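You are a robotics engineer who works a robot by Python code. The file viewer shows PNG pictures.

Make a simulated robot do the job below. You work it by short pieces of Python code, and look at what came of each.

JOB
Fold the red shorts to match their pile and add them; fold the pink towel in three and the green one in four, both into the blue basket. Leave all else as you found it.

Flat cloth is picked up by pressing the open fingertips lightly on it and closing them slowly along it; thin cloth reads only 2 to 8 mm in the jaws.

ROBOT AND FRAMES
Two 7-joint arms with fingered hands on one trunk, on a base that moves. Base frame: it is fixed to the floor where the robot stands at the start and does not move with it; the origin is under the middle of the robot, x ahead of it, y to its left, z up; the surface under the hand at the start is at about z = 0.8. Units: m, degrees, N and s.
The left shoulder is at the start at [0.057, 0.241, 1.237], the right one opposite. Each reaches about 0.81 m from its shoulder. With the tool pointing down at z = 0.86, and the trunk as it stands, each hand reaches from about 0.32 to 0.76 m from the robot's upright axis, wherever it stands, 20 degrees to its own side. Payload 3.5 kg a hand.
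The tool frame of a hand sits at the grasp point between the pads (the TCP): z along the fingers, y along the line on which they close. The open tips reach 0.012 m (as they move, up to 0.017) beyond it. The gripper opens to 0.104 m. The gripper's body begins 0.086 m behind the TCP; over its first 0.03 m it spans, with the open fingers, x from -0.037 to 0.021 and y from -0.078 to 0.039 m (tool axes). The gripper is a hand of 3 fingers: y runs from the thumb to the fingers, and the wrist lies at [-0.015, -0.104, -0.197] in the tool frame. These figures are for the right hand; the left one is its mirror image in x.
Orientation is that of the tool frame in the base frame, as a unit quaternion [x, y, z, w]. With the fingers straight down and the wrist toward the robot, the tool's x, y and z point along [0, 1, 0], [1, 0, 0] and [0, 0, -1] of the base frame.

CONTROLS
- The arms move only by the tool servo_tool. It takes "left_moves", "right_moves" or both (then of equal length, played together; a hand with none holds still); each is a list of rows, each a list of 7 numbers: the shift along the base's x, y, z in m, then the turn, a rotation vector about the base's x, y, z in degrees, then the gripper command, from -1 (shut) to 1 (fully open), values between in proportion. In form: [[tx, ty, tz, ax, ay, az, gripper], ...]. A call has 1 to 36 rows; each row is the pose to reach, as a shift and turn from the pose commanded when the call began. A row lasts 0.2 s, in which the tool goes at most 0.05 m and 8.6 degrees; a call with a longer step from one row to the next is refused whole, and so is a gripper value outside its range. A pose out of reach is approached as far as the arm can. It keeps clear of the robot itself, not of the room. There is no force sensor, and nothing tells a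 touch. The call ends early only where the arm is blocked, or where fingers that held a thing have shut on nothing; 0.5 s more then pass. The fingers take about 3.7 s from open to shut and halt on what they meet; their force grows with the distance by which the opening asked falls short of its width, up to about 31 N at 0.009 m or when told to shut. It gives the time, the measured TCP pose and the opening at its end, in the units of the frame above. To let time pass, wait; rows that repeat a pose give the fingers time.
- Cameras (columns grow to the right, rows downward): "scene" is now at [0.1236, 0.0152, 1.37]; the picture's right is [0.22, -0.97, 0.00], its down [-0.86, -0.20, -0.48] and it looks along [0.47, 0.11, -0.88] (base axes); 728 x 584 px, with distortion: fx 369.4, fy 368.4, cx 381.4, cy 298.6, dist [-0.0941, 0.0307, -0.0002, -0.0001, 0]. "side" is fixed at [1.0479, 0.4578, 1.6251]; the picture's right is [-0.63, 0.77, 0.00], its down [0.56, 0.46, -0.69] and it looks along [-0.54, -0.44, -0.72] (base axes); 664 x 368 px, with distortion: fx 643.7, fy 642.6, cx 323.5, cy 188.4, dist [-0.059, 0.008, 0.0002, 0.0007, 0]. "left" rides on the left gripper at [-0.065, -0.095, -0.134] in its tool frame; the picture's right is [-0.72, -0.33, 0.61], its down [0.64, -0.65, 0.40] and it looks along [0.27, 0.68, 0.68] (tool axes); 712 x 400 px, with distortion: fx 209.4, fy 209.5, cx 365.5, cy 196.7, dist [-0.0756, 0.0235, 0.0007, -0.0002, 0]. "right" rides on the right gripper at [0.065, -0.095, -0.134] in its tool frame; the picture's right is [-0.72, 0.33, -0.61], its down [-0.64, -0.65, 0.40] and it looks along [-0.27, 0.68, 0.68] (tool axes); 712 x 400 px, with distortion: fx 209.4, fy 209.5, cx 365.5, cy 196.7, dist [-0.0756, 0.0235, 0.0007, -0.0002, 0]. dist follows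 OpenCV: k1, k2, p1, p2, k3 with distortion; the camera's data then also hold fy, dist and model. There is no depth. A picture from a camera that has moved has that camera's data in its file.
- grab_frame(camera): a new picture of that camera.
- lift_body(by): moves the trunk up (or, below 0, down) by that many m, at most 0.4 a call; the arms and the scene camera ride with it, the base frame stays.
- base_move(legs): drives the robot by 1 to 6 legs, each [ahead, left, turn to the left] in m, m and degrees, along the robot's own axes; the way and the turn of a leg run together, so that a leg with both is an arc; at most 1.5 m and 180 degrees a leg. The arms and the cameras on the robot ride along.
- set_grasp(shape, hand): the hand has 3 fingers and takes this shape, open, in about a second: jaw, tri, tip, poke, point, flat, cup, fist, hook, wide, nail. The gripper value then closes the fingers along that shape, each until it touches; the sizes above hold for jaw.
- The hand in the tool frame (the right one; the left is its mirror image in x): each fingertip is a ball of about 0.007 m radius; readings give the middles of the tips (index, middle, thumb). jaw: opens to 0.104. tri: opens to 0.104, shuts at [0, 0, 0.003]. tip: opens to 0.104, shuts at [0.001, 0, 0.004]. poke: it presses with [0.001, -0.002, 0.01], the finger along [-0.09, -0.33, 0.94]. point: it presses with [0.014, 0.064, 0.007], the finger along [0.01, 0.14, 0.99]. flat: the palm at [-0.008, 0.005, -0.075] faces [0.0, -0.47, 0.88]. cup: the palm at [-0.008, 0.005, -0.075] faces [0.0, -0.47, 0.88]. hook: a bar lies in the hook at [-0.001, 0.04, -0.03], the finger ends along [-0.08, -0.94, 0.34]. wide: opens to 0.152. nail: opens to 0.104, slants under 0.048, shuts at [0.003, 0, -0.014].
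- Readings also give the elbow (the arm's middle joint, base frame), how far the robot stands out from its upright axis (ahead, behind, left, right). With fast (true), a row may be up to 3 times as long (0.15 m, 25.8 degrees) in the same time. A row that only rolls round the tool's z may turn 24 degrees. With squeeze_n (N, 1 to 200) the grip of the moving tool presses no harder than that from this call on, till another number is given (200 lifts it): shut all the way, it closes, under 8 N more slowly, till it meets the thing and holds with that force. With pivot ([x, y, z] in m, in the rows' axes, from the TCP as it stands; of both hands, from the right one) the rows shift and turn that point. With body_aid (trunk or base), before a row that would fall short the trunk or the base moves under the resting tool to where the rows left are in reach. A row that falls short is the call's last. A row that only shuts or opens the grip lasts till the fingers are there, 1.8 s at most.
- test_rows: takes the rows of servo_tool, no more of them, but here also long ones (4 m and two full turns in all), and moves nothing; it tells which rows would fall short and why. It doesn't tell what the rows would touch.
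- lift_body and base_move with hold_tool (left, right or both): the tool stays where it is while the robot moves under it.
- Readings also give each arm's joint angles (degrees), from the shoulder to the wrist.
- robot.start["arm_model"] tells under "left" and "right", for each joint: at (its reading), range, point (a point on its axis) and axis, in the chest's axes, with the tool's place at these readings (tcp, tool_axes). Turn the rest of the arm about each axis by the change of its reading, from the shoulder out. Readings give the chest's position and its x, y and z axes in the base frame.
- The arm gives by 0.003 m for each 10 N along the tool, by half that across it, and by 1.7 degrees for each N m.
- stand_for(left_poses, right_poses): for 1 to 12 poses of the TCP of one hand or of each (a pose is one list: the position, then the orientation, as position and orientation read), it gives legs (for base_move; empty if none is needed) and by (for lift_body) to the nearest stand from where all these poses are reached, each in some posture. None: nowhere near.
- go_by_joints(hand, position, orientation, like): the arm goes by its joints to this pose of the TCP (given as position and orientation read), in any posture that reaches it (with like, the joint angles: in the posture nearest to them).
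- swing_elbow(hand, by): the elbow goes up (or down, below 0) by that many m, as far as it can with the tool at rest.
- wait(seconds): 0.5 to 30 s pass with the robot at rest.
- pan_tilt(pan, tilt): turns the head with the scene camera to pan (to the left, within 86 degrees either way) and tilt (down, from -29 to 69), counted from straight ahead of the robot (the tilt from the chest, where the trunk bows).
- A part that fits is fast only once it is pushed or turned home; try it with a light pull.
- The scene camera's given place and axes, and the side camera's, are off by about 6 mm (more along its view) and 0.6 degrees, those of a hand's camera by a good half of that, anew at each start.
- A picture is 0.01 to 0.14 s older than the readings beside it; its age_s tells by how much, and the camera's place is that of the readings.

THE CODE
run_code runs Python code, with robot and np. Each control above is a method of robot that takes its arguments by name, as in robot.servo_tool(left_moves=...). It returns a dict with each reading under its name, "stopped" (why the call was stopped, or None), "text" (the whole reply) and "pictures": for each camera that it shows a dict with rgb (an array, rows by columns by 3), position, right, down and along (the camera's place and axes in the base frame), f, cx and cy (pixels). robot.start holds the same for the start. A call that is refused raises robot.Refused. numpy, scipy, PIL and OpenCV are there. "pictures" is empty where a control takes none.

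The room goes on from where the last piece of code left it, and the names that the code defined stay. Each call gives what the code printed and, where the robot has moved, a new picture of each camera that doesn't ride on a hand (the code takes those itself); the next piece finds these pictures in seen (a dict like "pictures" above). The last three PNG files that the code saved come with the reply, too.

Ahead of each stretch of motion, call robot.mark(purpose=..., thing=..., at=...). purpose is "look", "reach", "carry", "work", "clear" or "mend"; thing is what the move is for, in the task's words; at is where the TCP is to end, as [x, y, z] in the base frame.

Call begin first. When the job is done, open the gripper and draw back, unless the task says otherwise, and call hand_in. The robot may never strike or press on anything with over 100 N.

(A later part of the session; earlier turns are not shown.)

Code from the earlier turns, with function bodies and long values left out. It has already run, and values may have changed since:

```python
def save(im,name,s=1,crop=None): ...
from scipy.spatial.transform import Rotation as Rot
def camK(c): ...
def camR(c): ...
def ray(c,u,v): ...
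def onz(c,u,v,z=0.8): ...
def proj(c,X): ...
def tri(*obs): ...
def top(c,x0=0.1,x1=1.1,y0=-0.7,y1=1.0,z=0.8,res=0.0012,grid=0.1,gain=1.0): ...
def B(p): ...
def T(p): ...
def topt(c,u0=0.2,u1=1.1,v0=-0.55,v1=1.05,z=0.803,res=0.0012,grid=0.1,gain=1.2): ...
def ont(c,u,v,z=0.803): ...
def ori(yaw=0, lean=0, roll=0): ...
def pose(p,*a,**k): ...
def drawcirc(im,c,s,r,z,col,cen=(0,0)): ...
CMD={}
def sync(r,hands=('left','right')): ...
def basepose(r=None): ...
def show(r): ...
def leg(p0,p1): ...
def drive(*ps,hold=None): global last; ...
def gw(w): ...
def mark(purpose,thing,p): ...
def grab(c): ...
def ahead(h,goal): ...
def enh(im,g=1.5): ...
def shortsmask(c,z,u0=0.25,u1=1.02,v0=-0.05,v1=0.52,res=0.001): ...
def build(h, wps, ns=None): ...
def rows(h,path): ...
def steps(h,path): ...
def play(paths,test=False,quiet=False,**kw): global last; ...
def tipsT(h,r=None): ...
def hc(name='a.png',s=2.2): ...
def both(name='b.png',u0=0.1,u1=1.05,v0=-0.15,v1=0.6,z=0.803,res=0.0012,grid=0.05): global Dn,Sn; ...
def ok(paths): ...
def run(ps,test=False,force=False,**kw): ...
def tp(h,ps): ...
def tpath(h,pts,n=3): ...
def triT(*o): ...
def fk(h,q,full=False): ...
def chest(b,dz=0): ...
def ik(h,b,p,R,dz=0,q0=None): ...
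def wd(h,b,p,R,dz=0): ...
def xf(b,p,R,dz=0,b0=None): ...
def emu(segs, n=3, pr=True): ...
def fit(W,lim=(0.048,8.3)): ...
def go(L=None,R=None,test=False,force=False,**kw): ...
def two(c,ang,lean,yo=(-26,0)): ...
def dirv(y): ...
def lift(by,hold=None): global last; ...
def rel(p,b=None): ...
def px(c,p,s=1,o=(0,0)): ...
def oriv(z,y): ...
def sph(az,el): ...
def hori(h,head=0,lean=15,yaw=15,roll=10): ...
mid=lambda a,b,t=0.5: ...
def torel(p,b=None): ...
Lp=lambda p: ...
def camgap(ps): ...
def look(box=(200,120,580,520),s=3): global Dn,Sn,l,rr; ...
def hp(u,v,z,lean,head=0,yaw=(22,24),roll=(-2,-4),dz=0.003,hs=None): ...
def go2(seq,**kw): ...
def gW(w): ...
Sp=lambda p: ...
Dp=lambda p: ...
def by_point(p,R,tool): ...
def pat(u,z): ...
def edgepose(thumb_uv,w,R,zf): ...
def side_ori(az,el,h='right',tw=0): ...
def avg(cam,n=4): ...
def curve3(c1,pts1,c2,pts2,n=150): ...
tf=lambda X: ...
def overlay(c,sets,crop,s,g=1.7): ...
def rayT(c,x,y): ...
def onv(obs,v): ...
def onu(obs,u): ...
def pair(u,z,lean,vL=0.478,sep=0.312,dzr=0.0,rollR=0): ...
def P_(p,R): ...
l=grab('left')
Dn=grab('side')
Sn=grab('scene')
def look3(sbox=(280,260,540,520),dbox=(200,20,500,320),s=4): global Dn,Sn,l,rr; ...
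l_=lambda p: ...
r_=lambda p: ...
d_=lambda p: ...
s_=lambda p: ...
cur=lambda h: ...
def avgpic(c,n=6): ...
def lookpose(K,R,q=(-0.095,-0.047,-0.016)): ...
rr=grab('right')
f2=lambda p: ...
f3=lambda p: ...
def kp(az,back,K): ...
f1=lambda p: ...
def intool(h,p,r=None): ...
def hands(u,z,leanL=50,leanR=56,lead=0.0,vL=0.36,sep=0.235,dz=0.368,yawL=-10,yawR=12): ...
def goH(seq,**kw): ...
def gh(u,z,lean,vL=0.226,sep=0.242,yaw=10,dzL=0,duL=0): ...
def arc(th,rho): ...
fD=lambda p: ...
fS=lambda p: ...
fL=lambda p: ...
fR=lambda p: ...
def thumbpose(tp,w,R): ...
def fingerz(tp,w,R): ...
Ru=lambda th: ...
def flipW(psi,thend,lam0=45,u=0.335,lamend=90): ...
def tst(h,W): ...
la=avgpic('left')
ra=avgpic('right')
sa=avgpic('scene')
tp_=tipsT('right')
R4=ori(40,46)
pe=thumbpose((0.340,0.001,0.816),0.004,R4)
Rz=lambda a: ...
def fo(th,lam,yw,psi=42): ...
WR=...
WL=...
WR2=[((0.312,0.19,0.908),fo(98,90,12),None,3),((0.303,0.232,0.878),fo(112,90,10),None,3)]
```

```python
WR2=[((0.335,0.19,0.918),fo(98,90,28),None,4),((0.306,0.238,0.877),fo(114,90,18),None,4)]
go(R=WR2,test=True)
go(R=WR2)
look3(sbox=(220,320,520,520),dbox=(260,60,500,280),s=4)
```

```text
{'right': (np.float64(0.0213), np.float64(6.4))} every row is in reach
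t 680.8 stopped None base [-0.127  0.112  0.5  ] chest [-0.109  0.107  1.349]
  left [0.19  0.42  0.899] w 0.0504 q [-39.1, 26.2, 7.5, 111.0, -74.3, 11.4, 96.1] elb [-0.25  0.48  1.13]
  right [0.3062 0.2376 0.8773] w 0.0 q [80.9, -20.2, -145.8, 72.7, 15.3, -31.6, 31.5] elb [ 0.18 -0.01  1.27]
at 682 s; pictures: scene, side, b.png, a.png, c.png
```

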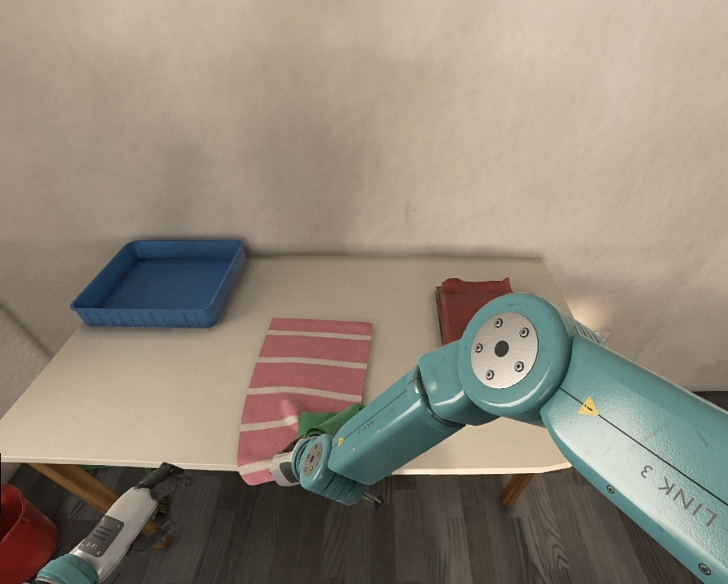

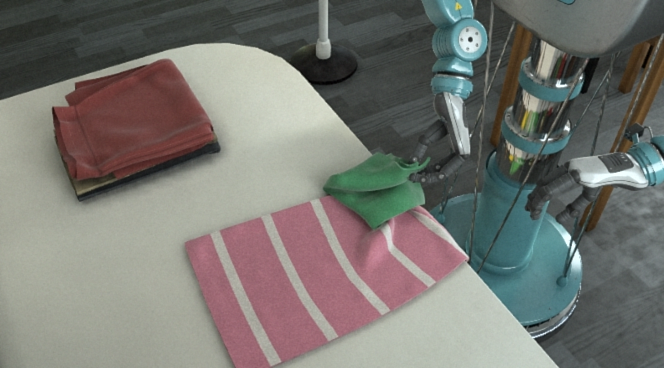

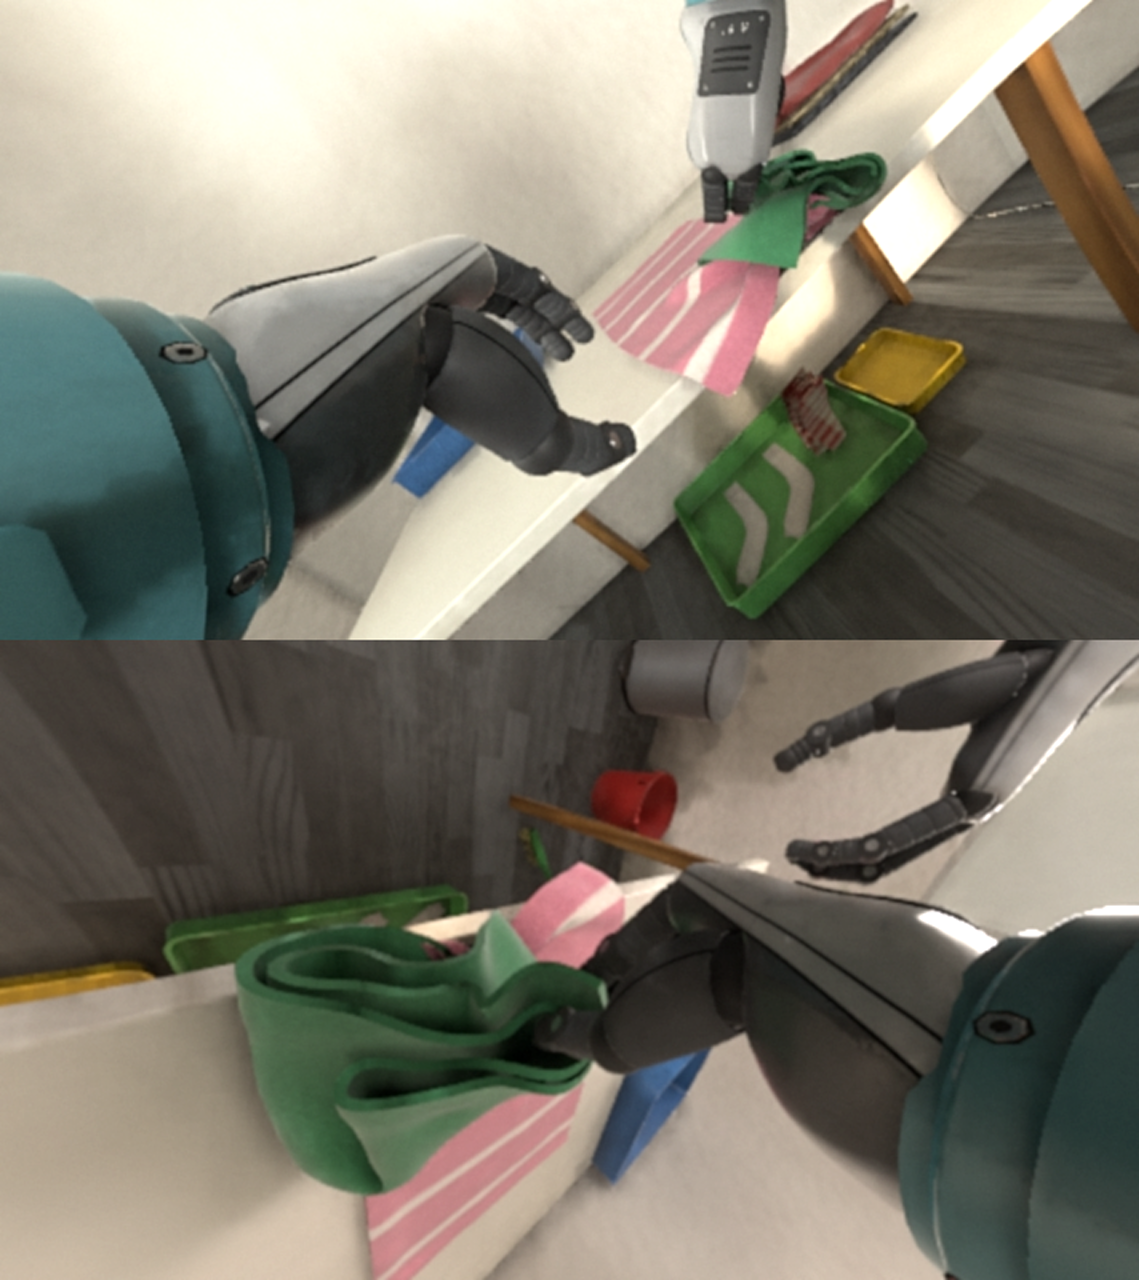

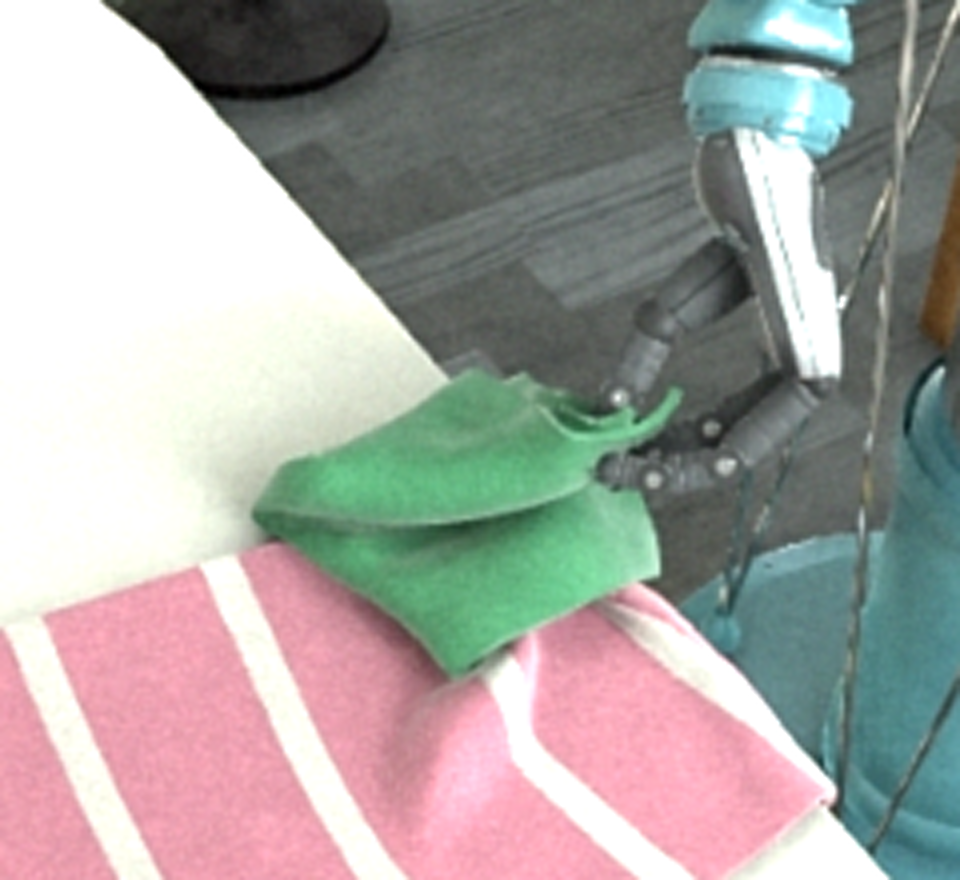

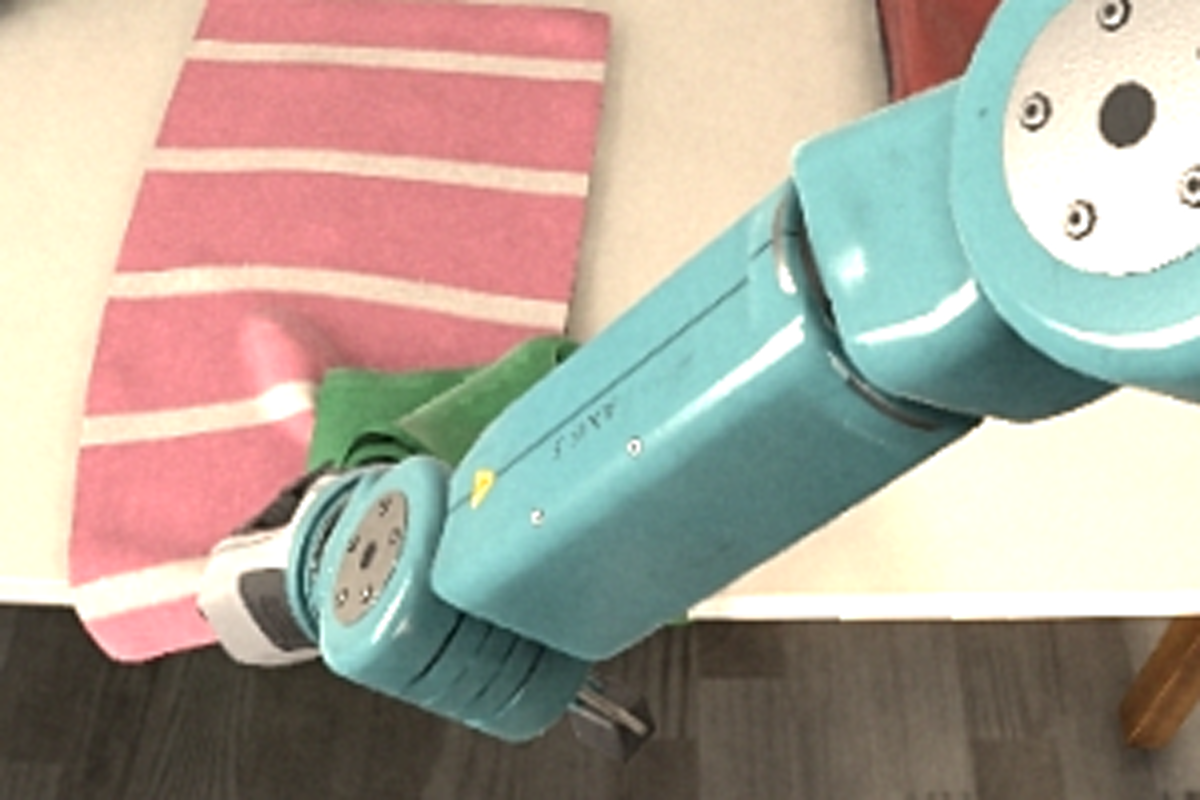

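```python
p0,Rc,_=CMD['right']; zt=T(Rc.apply([0,0,1])); print(zt,T(Rc.apply([0,1,0])))
W=[(p0+np.array([-0.004,0.002,0.003]),None,gw(0.03),5),(p0-0.055*zt+np.array([0,0.0,0.002]),None,gw(0.04),4),((0.25,0.17,0.935),fo(60,75,4),gw(0.05),5),((0.245,0.115,0.925),ori(35,42),gw(0.055),6)]
if go(R=W,test=True):
    mark('clear','green towel',(0.245,0.115,0.925))
    go(R=W)
    look3(sbox=(220,320,520,520),dbox=(260,60,500,280),s=4)
```

```text
[ 0.79087477 -0.0291951  -0.61128123] [-0.28230107  0.86883336 -0.40673664]
{'right': (np.float64(0.0167), np.float64(8.12))} every row is in reach
t 687.5 stopped None base [-0.127  0.112  0.5  ] chest [-0.109  0.107  1.349]
  left [0.1902 0.4203 0.8991] w 0.0504 q [-39.1, 26.3, 7.5, 111.0, -74.4, 11.3, 96.2] elb [-0.25  0.48  1.13]
  right [0.2455 0.1155 0.9255] w 0.0535 q [21.9, 32.3, -81.3, 103.8, -65.3, -39.6, 99.2] elb [ 0.01 -0.27  1.1 ]
at 688 s; pictures: scene, side, b.png, a.png, c.png
```

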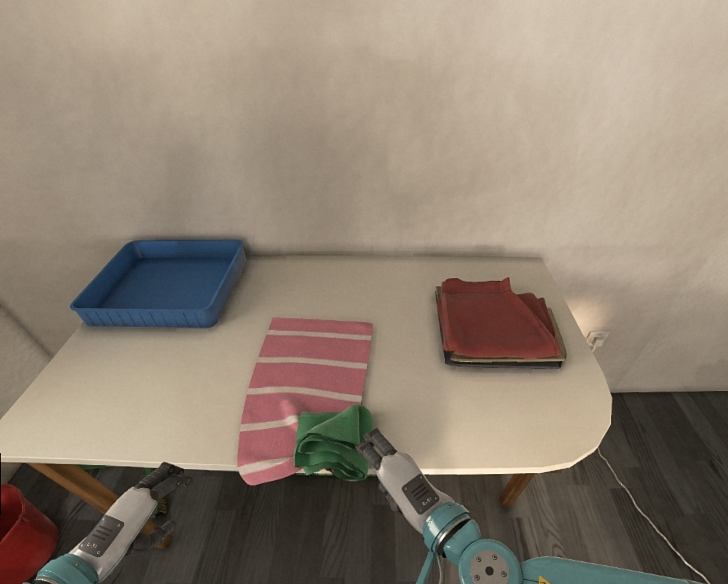

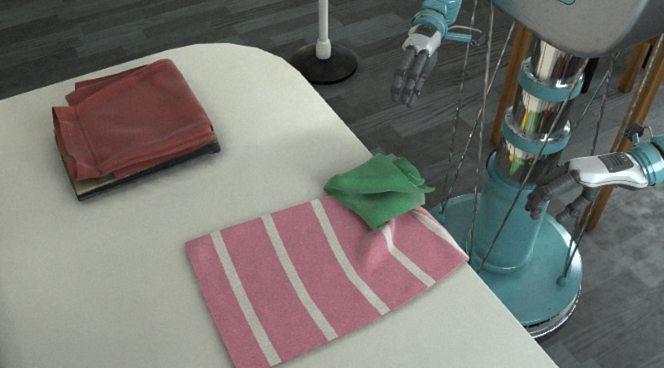

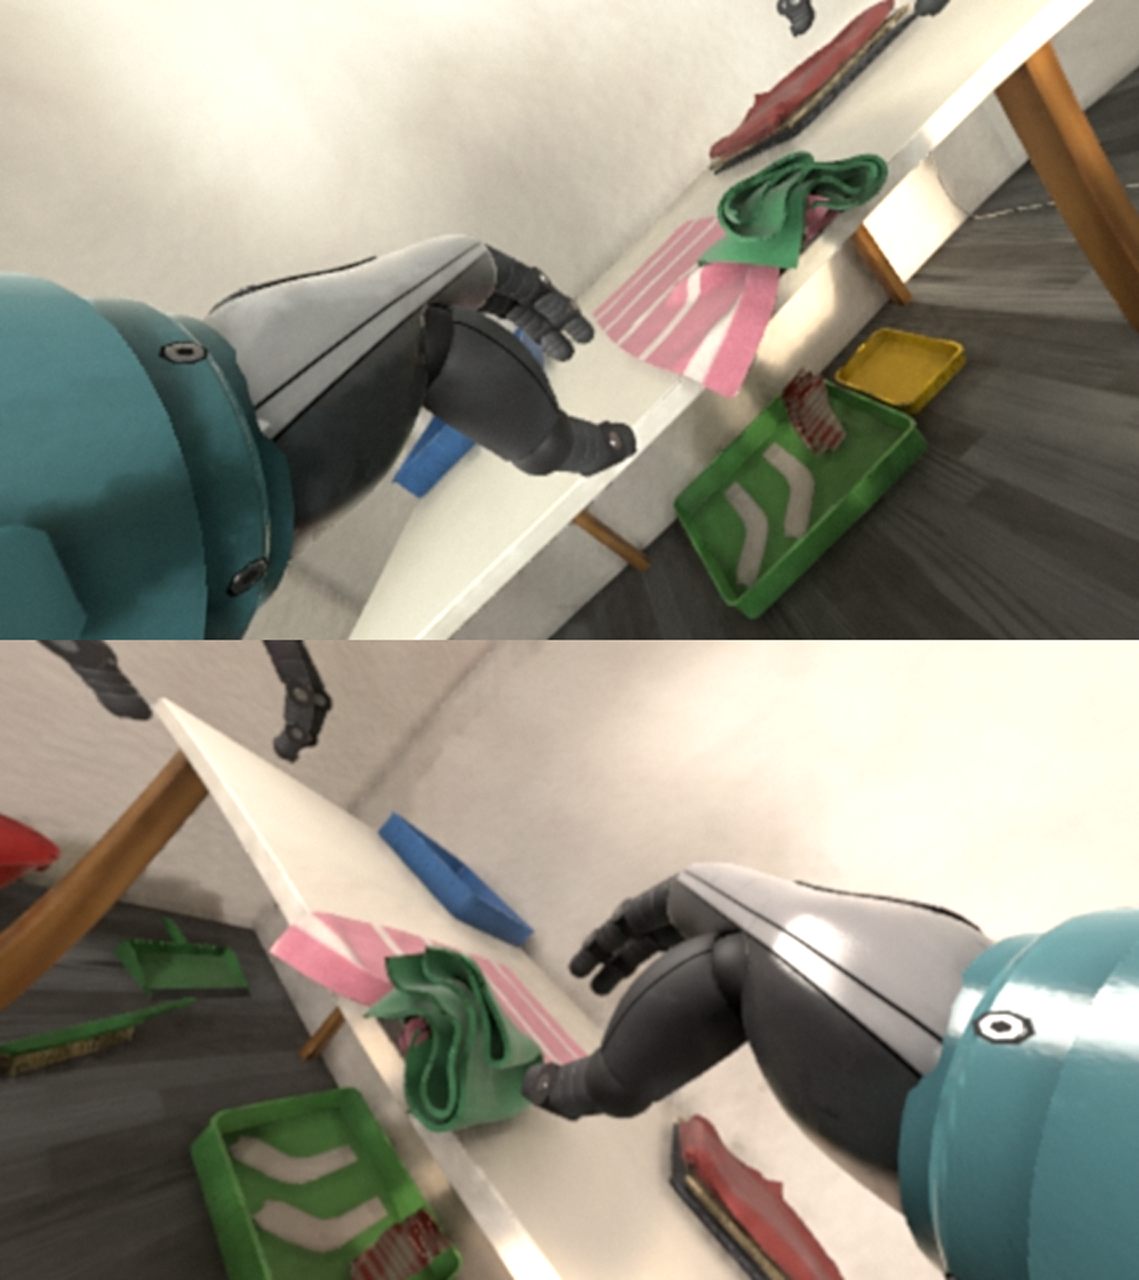

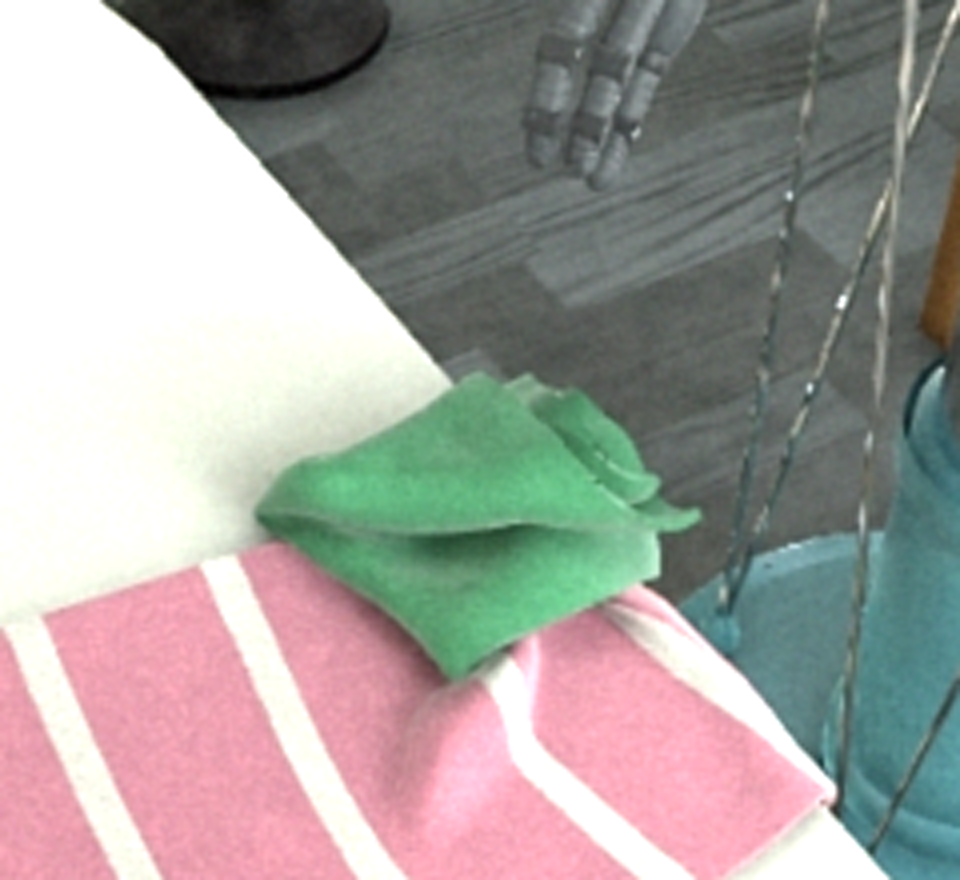

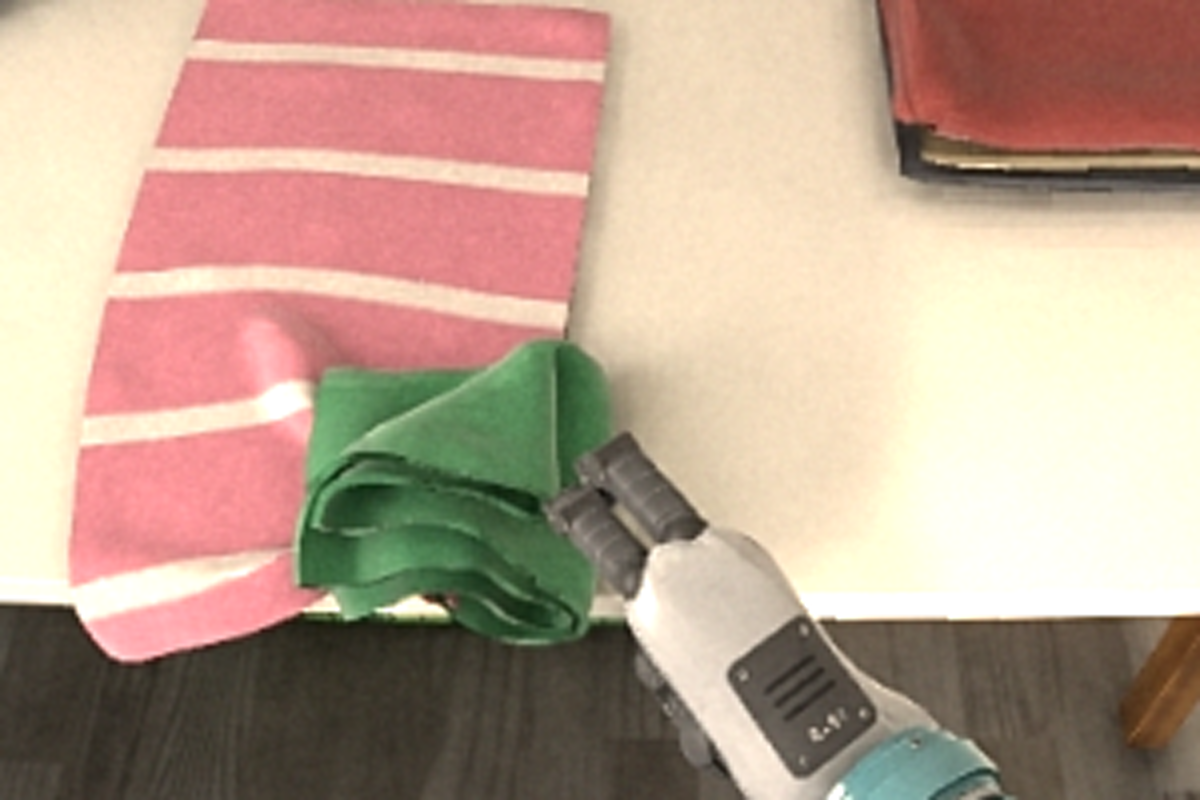

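```python
la=avgpic('left'); ra=avgpic('right'); sa=avgpic('scene'); da=avgpic('side')
save(enh(la['rgb'],1.6),'a.png',9,(430,80,565,180))
save(enh(ra['rgb'],1.7),'b.png',8,(220,180,360,320))
save(enh(sa['rgb'],1.8),'c.png',11,(285,395,385,490))
```

```text
at 688 s; pictures: a.png, b.png, c.png
```

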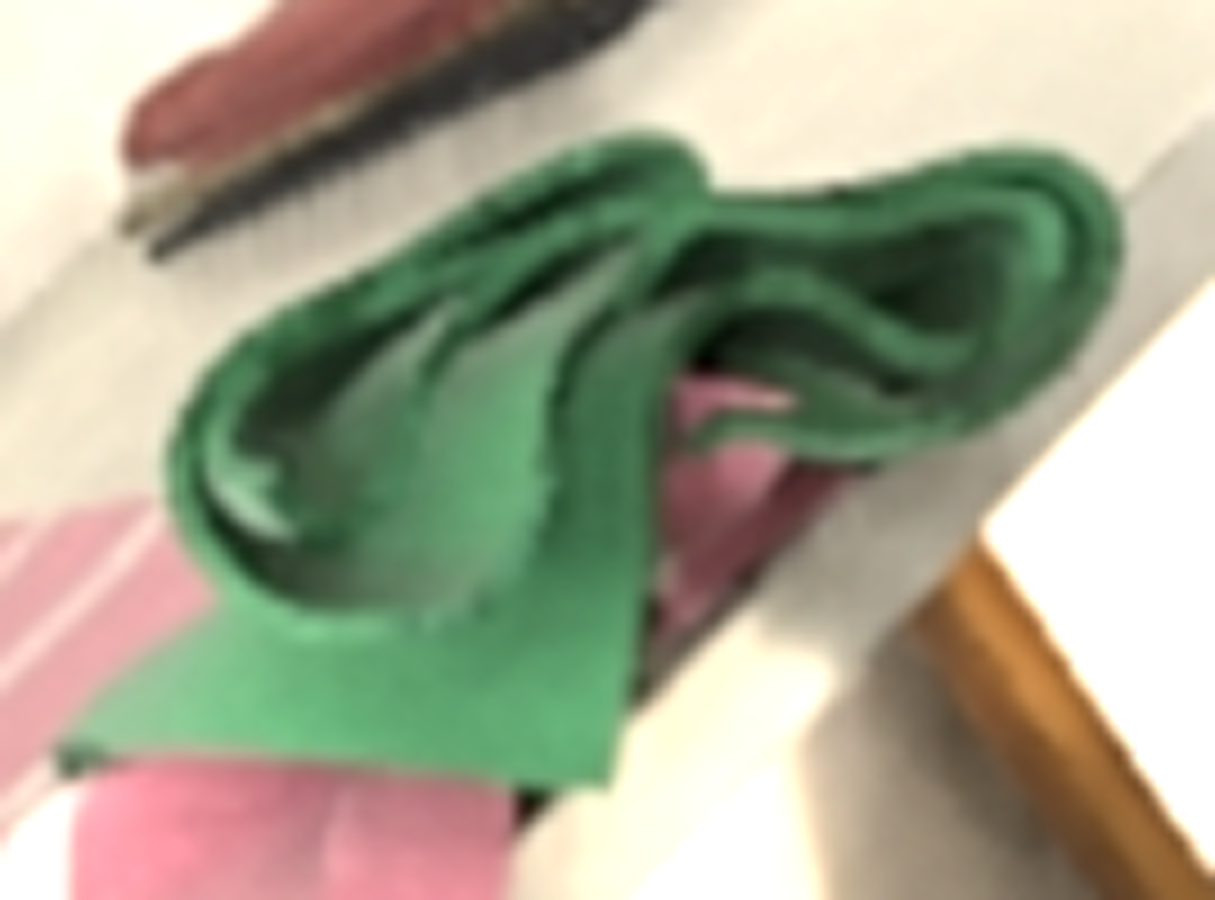

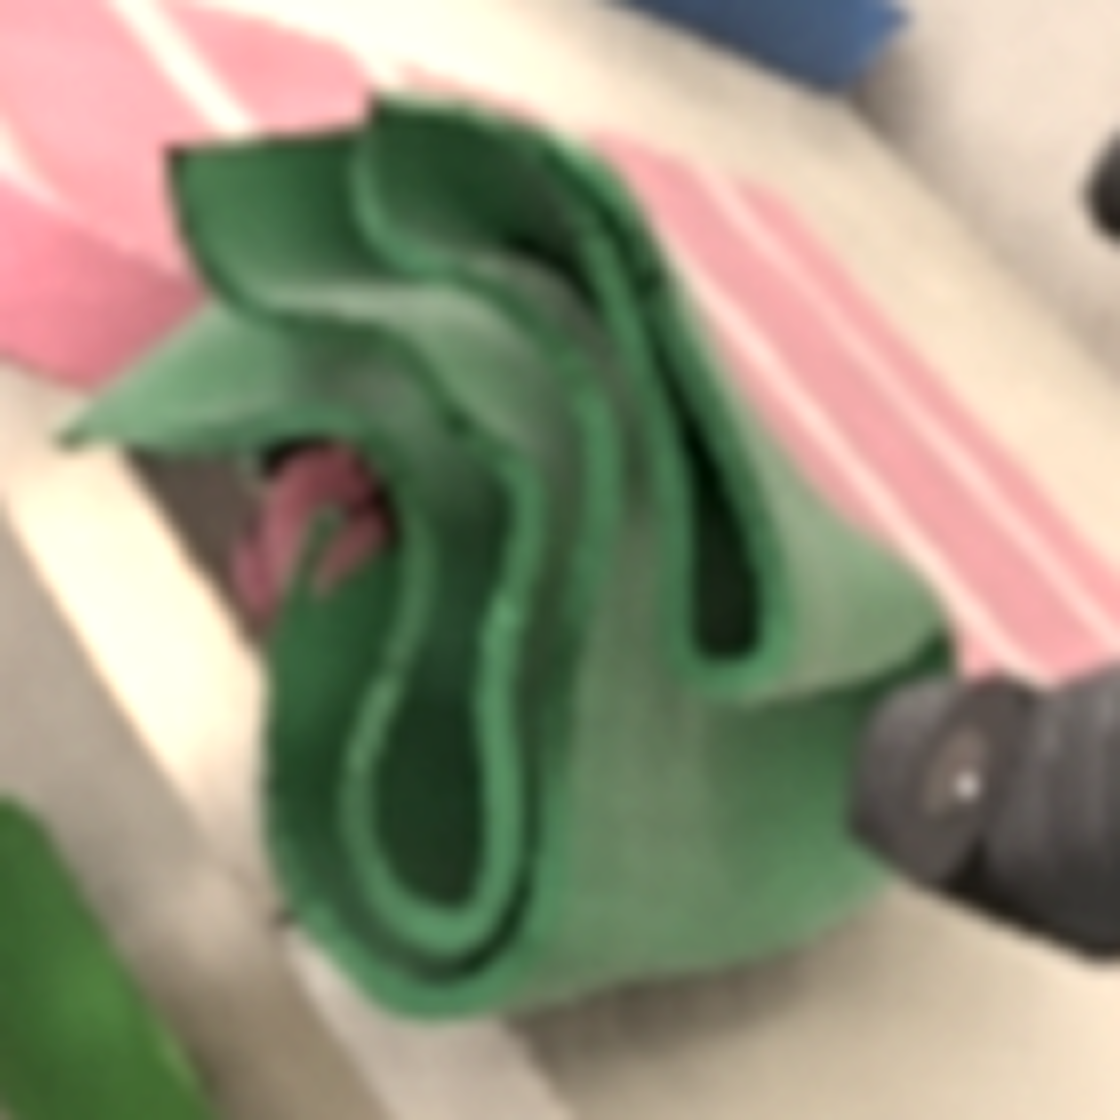

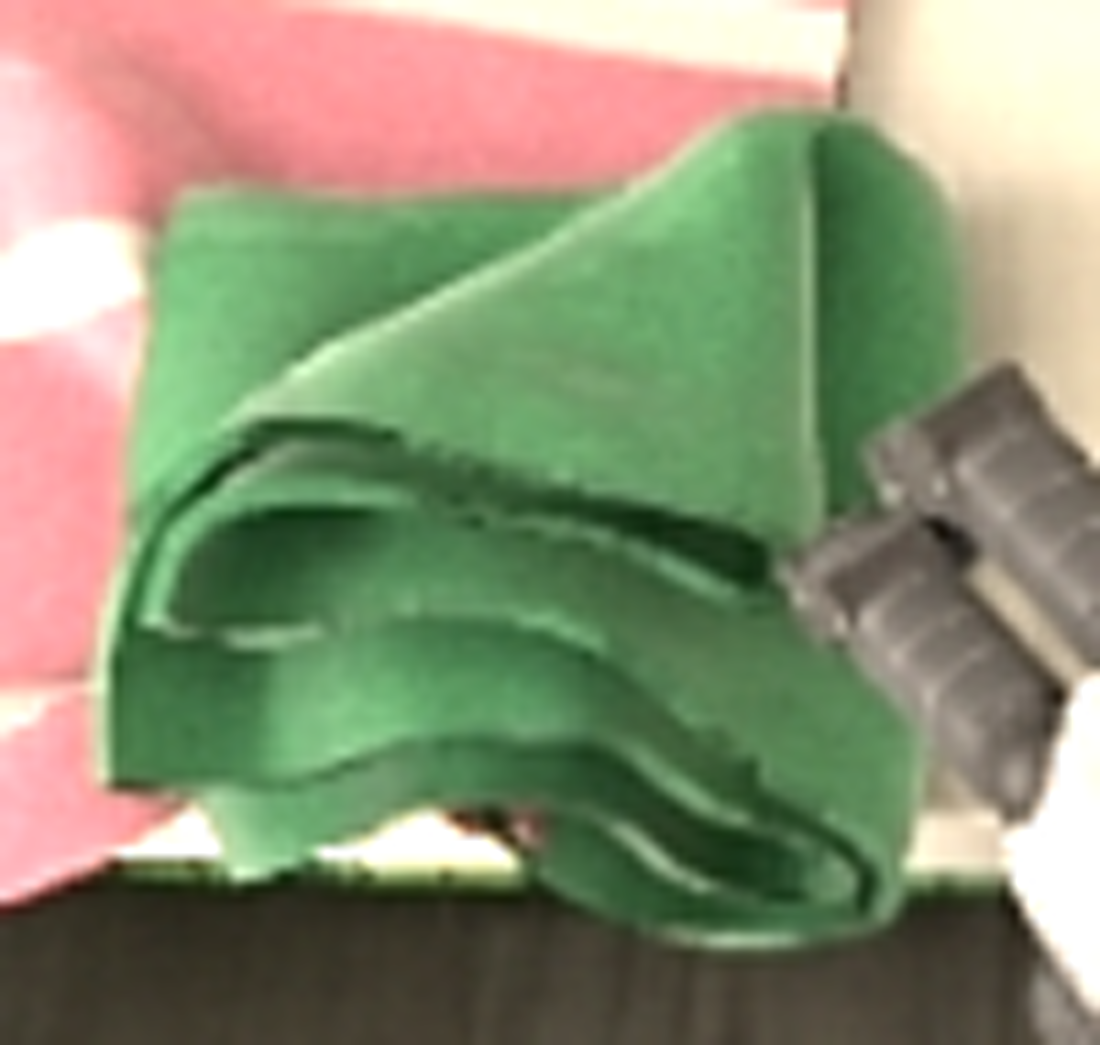

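```python
fl=lambda p:px(la,p,9,(430,80)); fr=lambda p:px(ra,p,8,(220,180)); fs=lambda p:px(sa,p,11,(285,395)); fd=lambda p:px(Dn,p,4,(260,60))
print('tip',triT(fr((735,680)),fs((810,575)),fl((680,165))))
print('tiptop',triT(fr((785,630)),fs((800,535)),fd((475,375))))
print('G4',triT(fr((378,100)),fs((150,628)),fl((288,530)),fd((660,480))))
print('G3',triT(fr((172,152)),fs((110,785)),fd((700,515))))
print('G2',triT(fr((60,440)),fs((245,878)),fl((605,780)),fd((660,578))))
print('farL',triT(fs((180,190)),fl((60,760)),fd((455,680))))
print('K',triT(fs((810,120)),fd((262,505))))
print('fold2near',triT(fr((420,1020)),fs((900,900)),fl((1115,220))))
print('tube mid',triT(fr((900,670)),fs((815,300))))
# edges: pair a right-camera point with the nearest ray on a scene polyline
def match(o,poly,f):
    best=None
    P=np.array(poly,float)
    for a,b in zip(P,P[1:]):
        for t in np.linspace(0,1,25):
            X,e=tri(o,f(a+(b-a)*t))
            if best is None or e.sum()<best[1]: best=(T(X).round(3),e.sum())
    return best
wing_in=[(150,620),(190,510),(290,450),(420,480),(560,520),(680,570),(770,600)]
flap_edge=[(150,628),(300,635),(420,612),(560,635),(680,745),(800,820),(900,890)]
for p in [(600,250),(640,370),(675,500),(680,640)]: print('wing lower layer',match(fr(p),wing_in,fs))
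for p in [(420,270),(520,310),(590,400),(600,520),(570,680),(550,850)]: print('flap top edge',match(fr(p),flap_edge,fs))
```

```text
tip (array([0.3082, 0.1512, 0.8522]), array([0.0053, 0.0001, 0.0053]))
tiptop (array([0.3162, 0.1497, 0.8566]), array([0.0041, 0.0041, 0.0082]))
G4 (array([0.291 , 0.2527, 0.8699]), array([0.0033, 0.0047, 0.002 , 0.0089]))
G3 (array([0.2729, 0.2599, 0.8487]), array([0.0046, 0.0046, 0.0081]))
G2 (array([0.2782, 0.2456, 0.8036]), array([0.0051, 0.0046, 0.0045, 0.0064]))
farL (array([0.3992, 0.2686, 0.8285]), array([0.0075, 0.0038, 0.0056]))
K (array([0.4201, 0.1502, 0.8266]), array([0.0098, 0.0098]))
fold2near (array([0.2663, 0.1363, 0.8138]), array([0.0065, 0.0022, 0.0047]))
tube mid (array([0.3656, 0.1507, 0.8431]), array([0.0026, 0.0026]))
Traceback (most recent call last):
  File "code219", line 22, in <module>
    for p in [(600,250),(640,370),(675,500),(680,640)]: print('wing lower layer',match(fr(p),wing_in,fs))
                                                                                 ~~~~~^^^^^^^^^^^^^^^^^^
  File "code219", line 18, in match
    if best is None or e.sum()<best[1]: best=(T(X).round(3),e.sum())
                                                            ^^^^^
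AttributeError: 'list' object has no attribute 'sum'
at 688 s; pictures: none, as the robot has not moved
```

```python
def match(o,poly,f):
    best=None
    P=np.array(poly,float)
    for a,b in zip(P,P[1:]):
        for t in np.linspace(0,1,25):
            X,e=tri(o,f(a+(b-a)*t)); e=float(np.sum(e))
            if best is None or e<best[1]: best=(T(X).round(3),round(e,4))
    return best
for p in [(600,250),(640,370),(675,500),(680,640)]: print('wing lower layer',match(fr(p),wing_in,fs))
wing_out=[(130,590),(250,430),(400,430),(560,480),(700,510),(800,550)]
for p in [(600,170),(680,310),(750,470),(785,600)]: print('wing upper layer',match(fr(p),wing_out,fs))
for p in [(420,270),(520,310),(590,400),(600,520),(570,680),(550,850)]: print('flap top edge',match(fr(p),flap_edge,fs))
print(intool('right',T(B(np.array([0.3082,0.1512,0.8522])))), T(ra['position']))
```

```text
wing lower layer (array([0.317, 0.223, 0.87 ]), 0.0)
wing lower layer (array([0.314, 0.201, 0.864]), 0.0003)
wing lower layer (array([0.309, 0.179, 0.856]), 0.0001)
wing lower layer (array([0.31 , 0.163, 0.843]), 0.0001)
wing upper layer (array([0.32 , 0.235, 0.878]), 0.0)
wing upper layer (array([0.318, 0.205, 0.874]), 0.0002)
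wing upper layer (array([0.314, 0.175, 0.867]), 0.0002)
wing upper layer (array([0.31 , 0.155, 0.86 ]), 0.0001)
flap top edge (array([0.297, 0.233, 0.853]), 0.0)
flap top edge (array([0.296, 0.214, 0.862]), 0.0003)
flap top edge (array([0.292, 0.192, 0.864]), 0.0003)
flap top edge (array([0.273, 0.169, 0.863]), 0.0)
flap top edge (array([0.272, 0.156, 0.847]), 0.0)
flap top edge (array([0.266, 0.141, 0.834]), 0.0)
[-0.0069  0.0039  0.1025] [0.07682735 0.07693139 0.9609    ]
at 688 s; pictures: none, as the robot has not moved
```

```python
for b in [(-0.127,0.112,0.5),(-0.127,0.20,0.5),(-0.127,0.25,0.5)]:
  for yaw in (50,60):
    for le in (10,-10,-25):
        segs=[(b,0,{'right':(CMD['right'][0],CMD['right'][1])}),(b,0,{'right':((0.33,0.16,0.853),ori(yaw,38))}),(b,0,{'right':((0.36,0.195,0.91),ori(yaw,12))}),(b,0,{'right':((0.398,0.25,0.865),ori(yaw,le))})]
        print(b,yaw,le,emu(segs,n=5,pr=False))
```

```text
(-0.127, 0.112, 0.5) 50 10 True
(-0.127, 0.112, 0.5) 50 -10 False
(-0.127, 0.112, 0.5) 50 -25 False
(-0.127, 0.112, 0.5) 60 10 False
(-0.127, 0.112, 0.5) 60 -10 False
(-0.127, 0.112, 0.5) 60 -25 False
(-0.127, 0.2, 0.5) 50 10 True
(-0.127, 0.2, 0.5) 50 -10 True
(-0.127, 0.2, 0.5) 50 -25 False
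(-0.127, 0.2, 0.5) 60 10 True
(-0.127, 0.2, 0.5) 60 -10 True
(-0.127, 0.2, 0.5) 60 -25 False
(-0.127, 0.25, 0.5) 50 10 True
(-0.127, 0.25, 0.5) 50 -10 True
(-0.127, 0.25, 0.5) 50 -25 False
(-0.127, 0.25, 0.5) 60 10 True
(-0.127, 0.25, 0.5) 60 -10 True
(-0.127, 0.25, 0.5) 60 -25 False
at 688 s; pictures: scene, side
```

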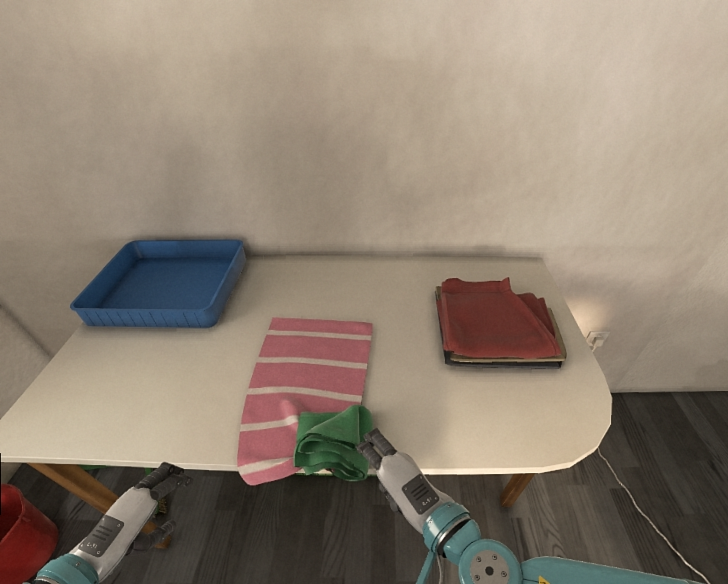

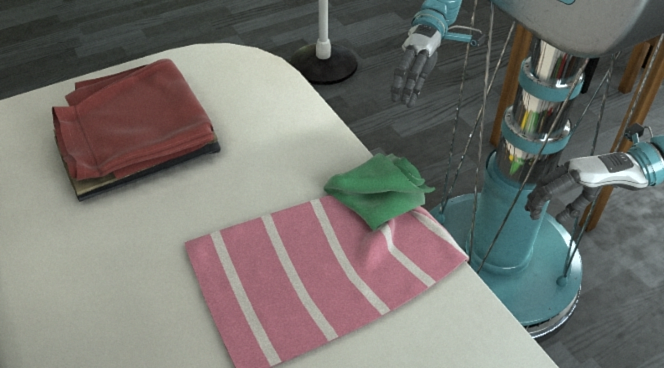

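```python
R5=ori(60,38); w=0.05
pe=thumbpose((0.319,0.135,0.847),w,R5)
mark('reach','green towel',pe)
drive((-0.127,0.235,0),hold='both')
W=[(thumbpose((0.300,0.115,0.878),w,ori(52,39)),ori(52,39),gw(w),4),(pe,R5,None,4)]
go(R=W)
print(tipsT('right'))
la=avgpic('left'); ra=avgpic('right'); sa=avgpic('scene'); da=avgpic('side'); tp_=tipsT('right')
save(overlay(la,[(tp_,(255,0,0))],(410,50,580,180),7,1.5),'a.png')
save(overlay(ra,[(tp_,(255,0,0))],(220,140,440,340),5,1.6),'b.png')
save(overlay(da,[(tp_,(255,0,0))],(300,100,460,240),7,1.5),'c.png')
```

```text
t 690.9 stopped None base [-0.124  0.229 -0.3  ] chest [-0.109  0.23   1.348]
  left [0.1896 0.4197 0.8988] w 0.0504 q [-29.8, 35.8, -25.9, 117.6, -64.0, -22.4, 84.4] elb [-0.2   0.64  1.12]
  right [0.2448 0.115  0.9251] w 0.0535 q [20.2, 51.6, -79.0, 108.3, -81.6, -34.8, 122.3] elb [-0.02 -0.23  1.15]
Traceback (most recent call last):
  File "code222", line 6, in <module>
    go(R=W)
    ~~^^^^^
  File "code22", line 16, in go
    return run(ps,test,force,**kw)
  File "code12", line 18, in run
    if not good and not force: raise RuntimeError(t)
                               ^^^^^^^^^^^^^^^^^^^^^
RuntimeError: right hand would fall short: row 7, 8 (row 7: joint 7 at its end (1 is at the shoulder); short by 0.009 m and 2.0 degrees; another posture of the arm reaches the last pose; with body_aid the robot looks for a place from which the rows are in reach)
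at 691 s; pictures: scene, side
```

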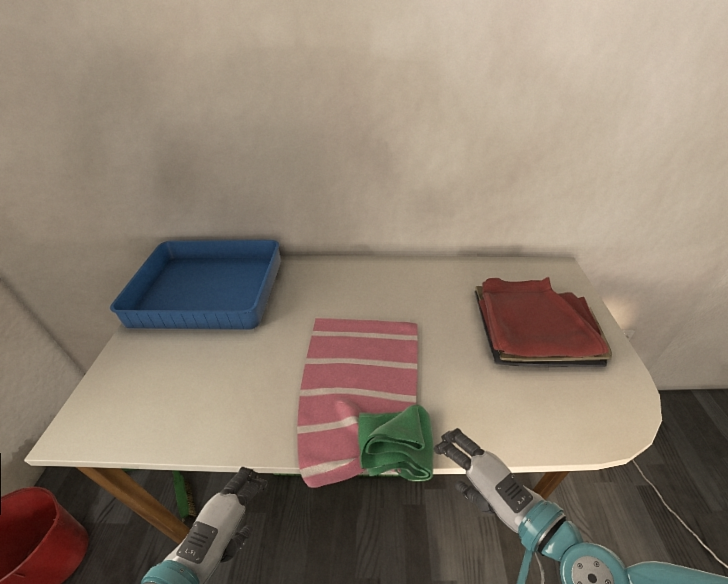

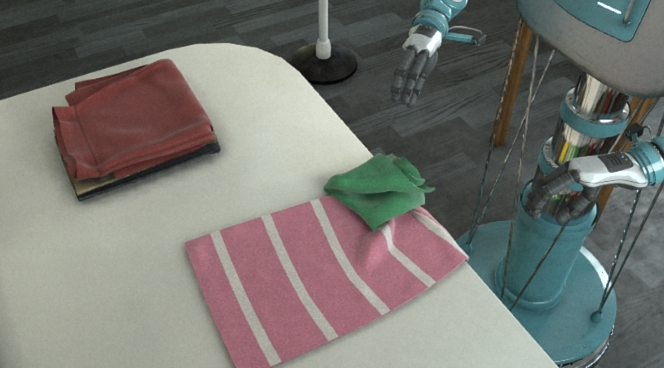

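```python
for yaw,lam in [(55,36),(52,36),(50,36),(46,36)]:
    R5=ori(yaw,lam); pe=thumbpose((0.316,0.136,0.847),w,R5)
    W=[(thumbpose((0.296,0.117,0.878),w,ori(yaw-6,38)),ori(yaw-6,38),gw(w),4),(pe,R5,None,4)]
    g,t=tst('right',W+[((0.33,0.16,0.853),None,None,3),((0.36,0.195,0.91),ori(yaw,12),None,5),((0.398,0.25,0.865),ori(yaw,-10),None,5)]); print(yaw,lam,g,t[:120])
    if g: break
go(R=W)
print(tipsT('right'))
la=avgpic('left'); ra=avgpic('right'); sa=avgpic('scene'); da=avgpic('side'); tp_=tipsT('right')
save(overlay(la,[(tp_,(255,0,0))],(410,50,580,180),7,1.5),'a.png')
save(overlay(ra,[(tp_,(255,0,0))],(220,140,440,340),5,1.6),'b.png')
save(overlay(da,[(tp_,(255,0,0))],(300,100,460,240),7,1.5),'c.png')
```

```text
55 36 True every row is in reach
t 693.0 stopped None base [-0.124  0.229 -0.3  ] chest [-0.11   0.23   1.348]
  left [0.1896 0.4196 0.8989] w 0.0504 q [-29.8, 35.9, -25.9, 117.7, -63.9, -22.4, 84.4] elb [-0.2   0.64  1.12]
  right [0.3305 0.1552 0.8673] w 0.0505 q [59.1, 32.3, -120.1, 74.2, -103.2, -34.2, 172.5] elb [ 0.12 -0.15  1.19]
[[0.34198841 0.18161839 0.88285904]
 [0.35613406 0.17218045 0.88330162]
 [0.31637136 0.13512366 0.84506993]]
at 693 s; pictures: scene, side, a.png, b.png, c.png
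```

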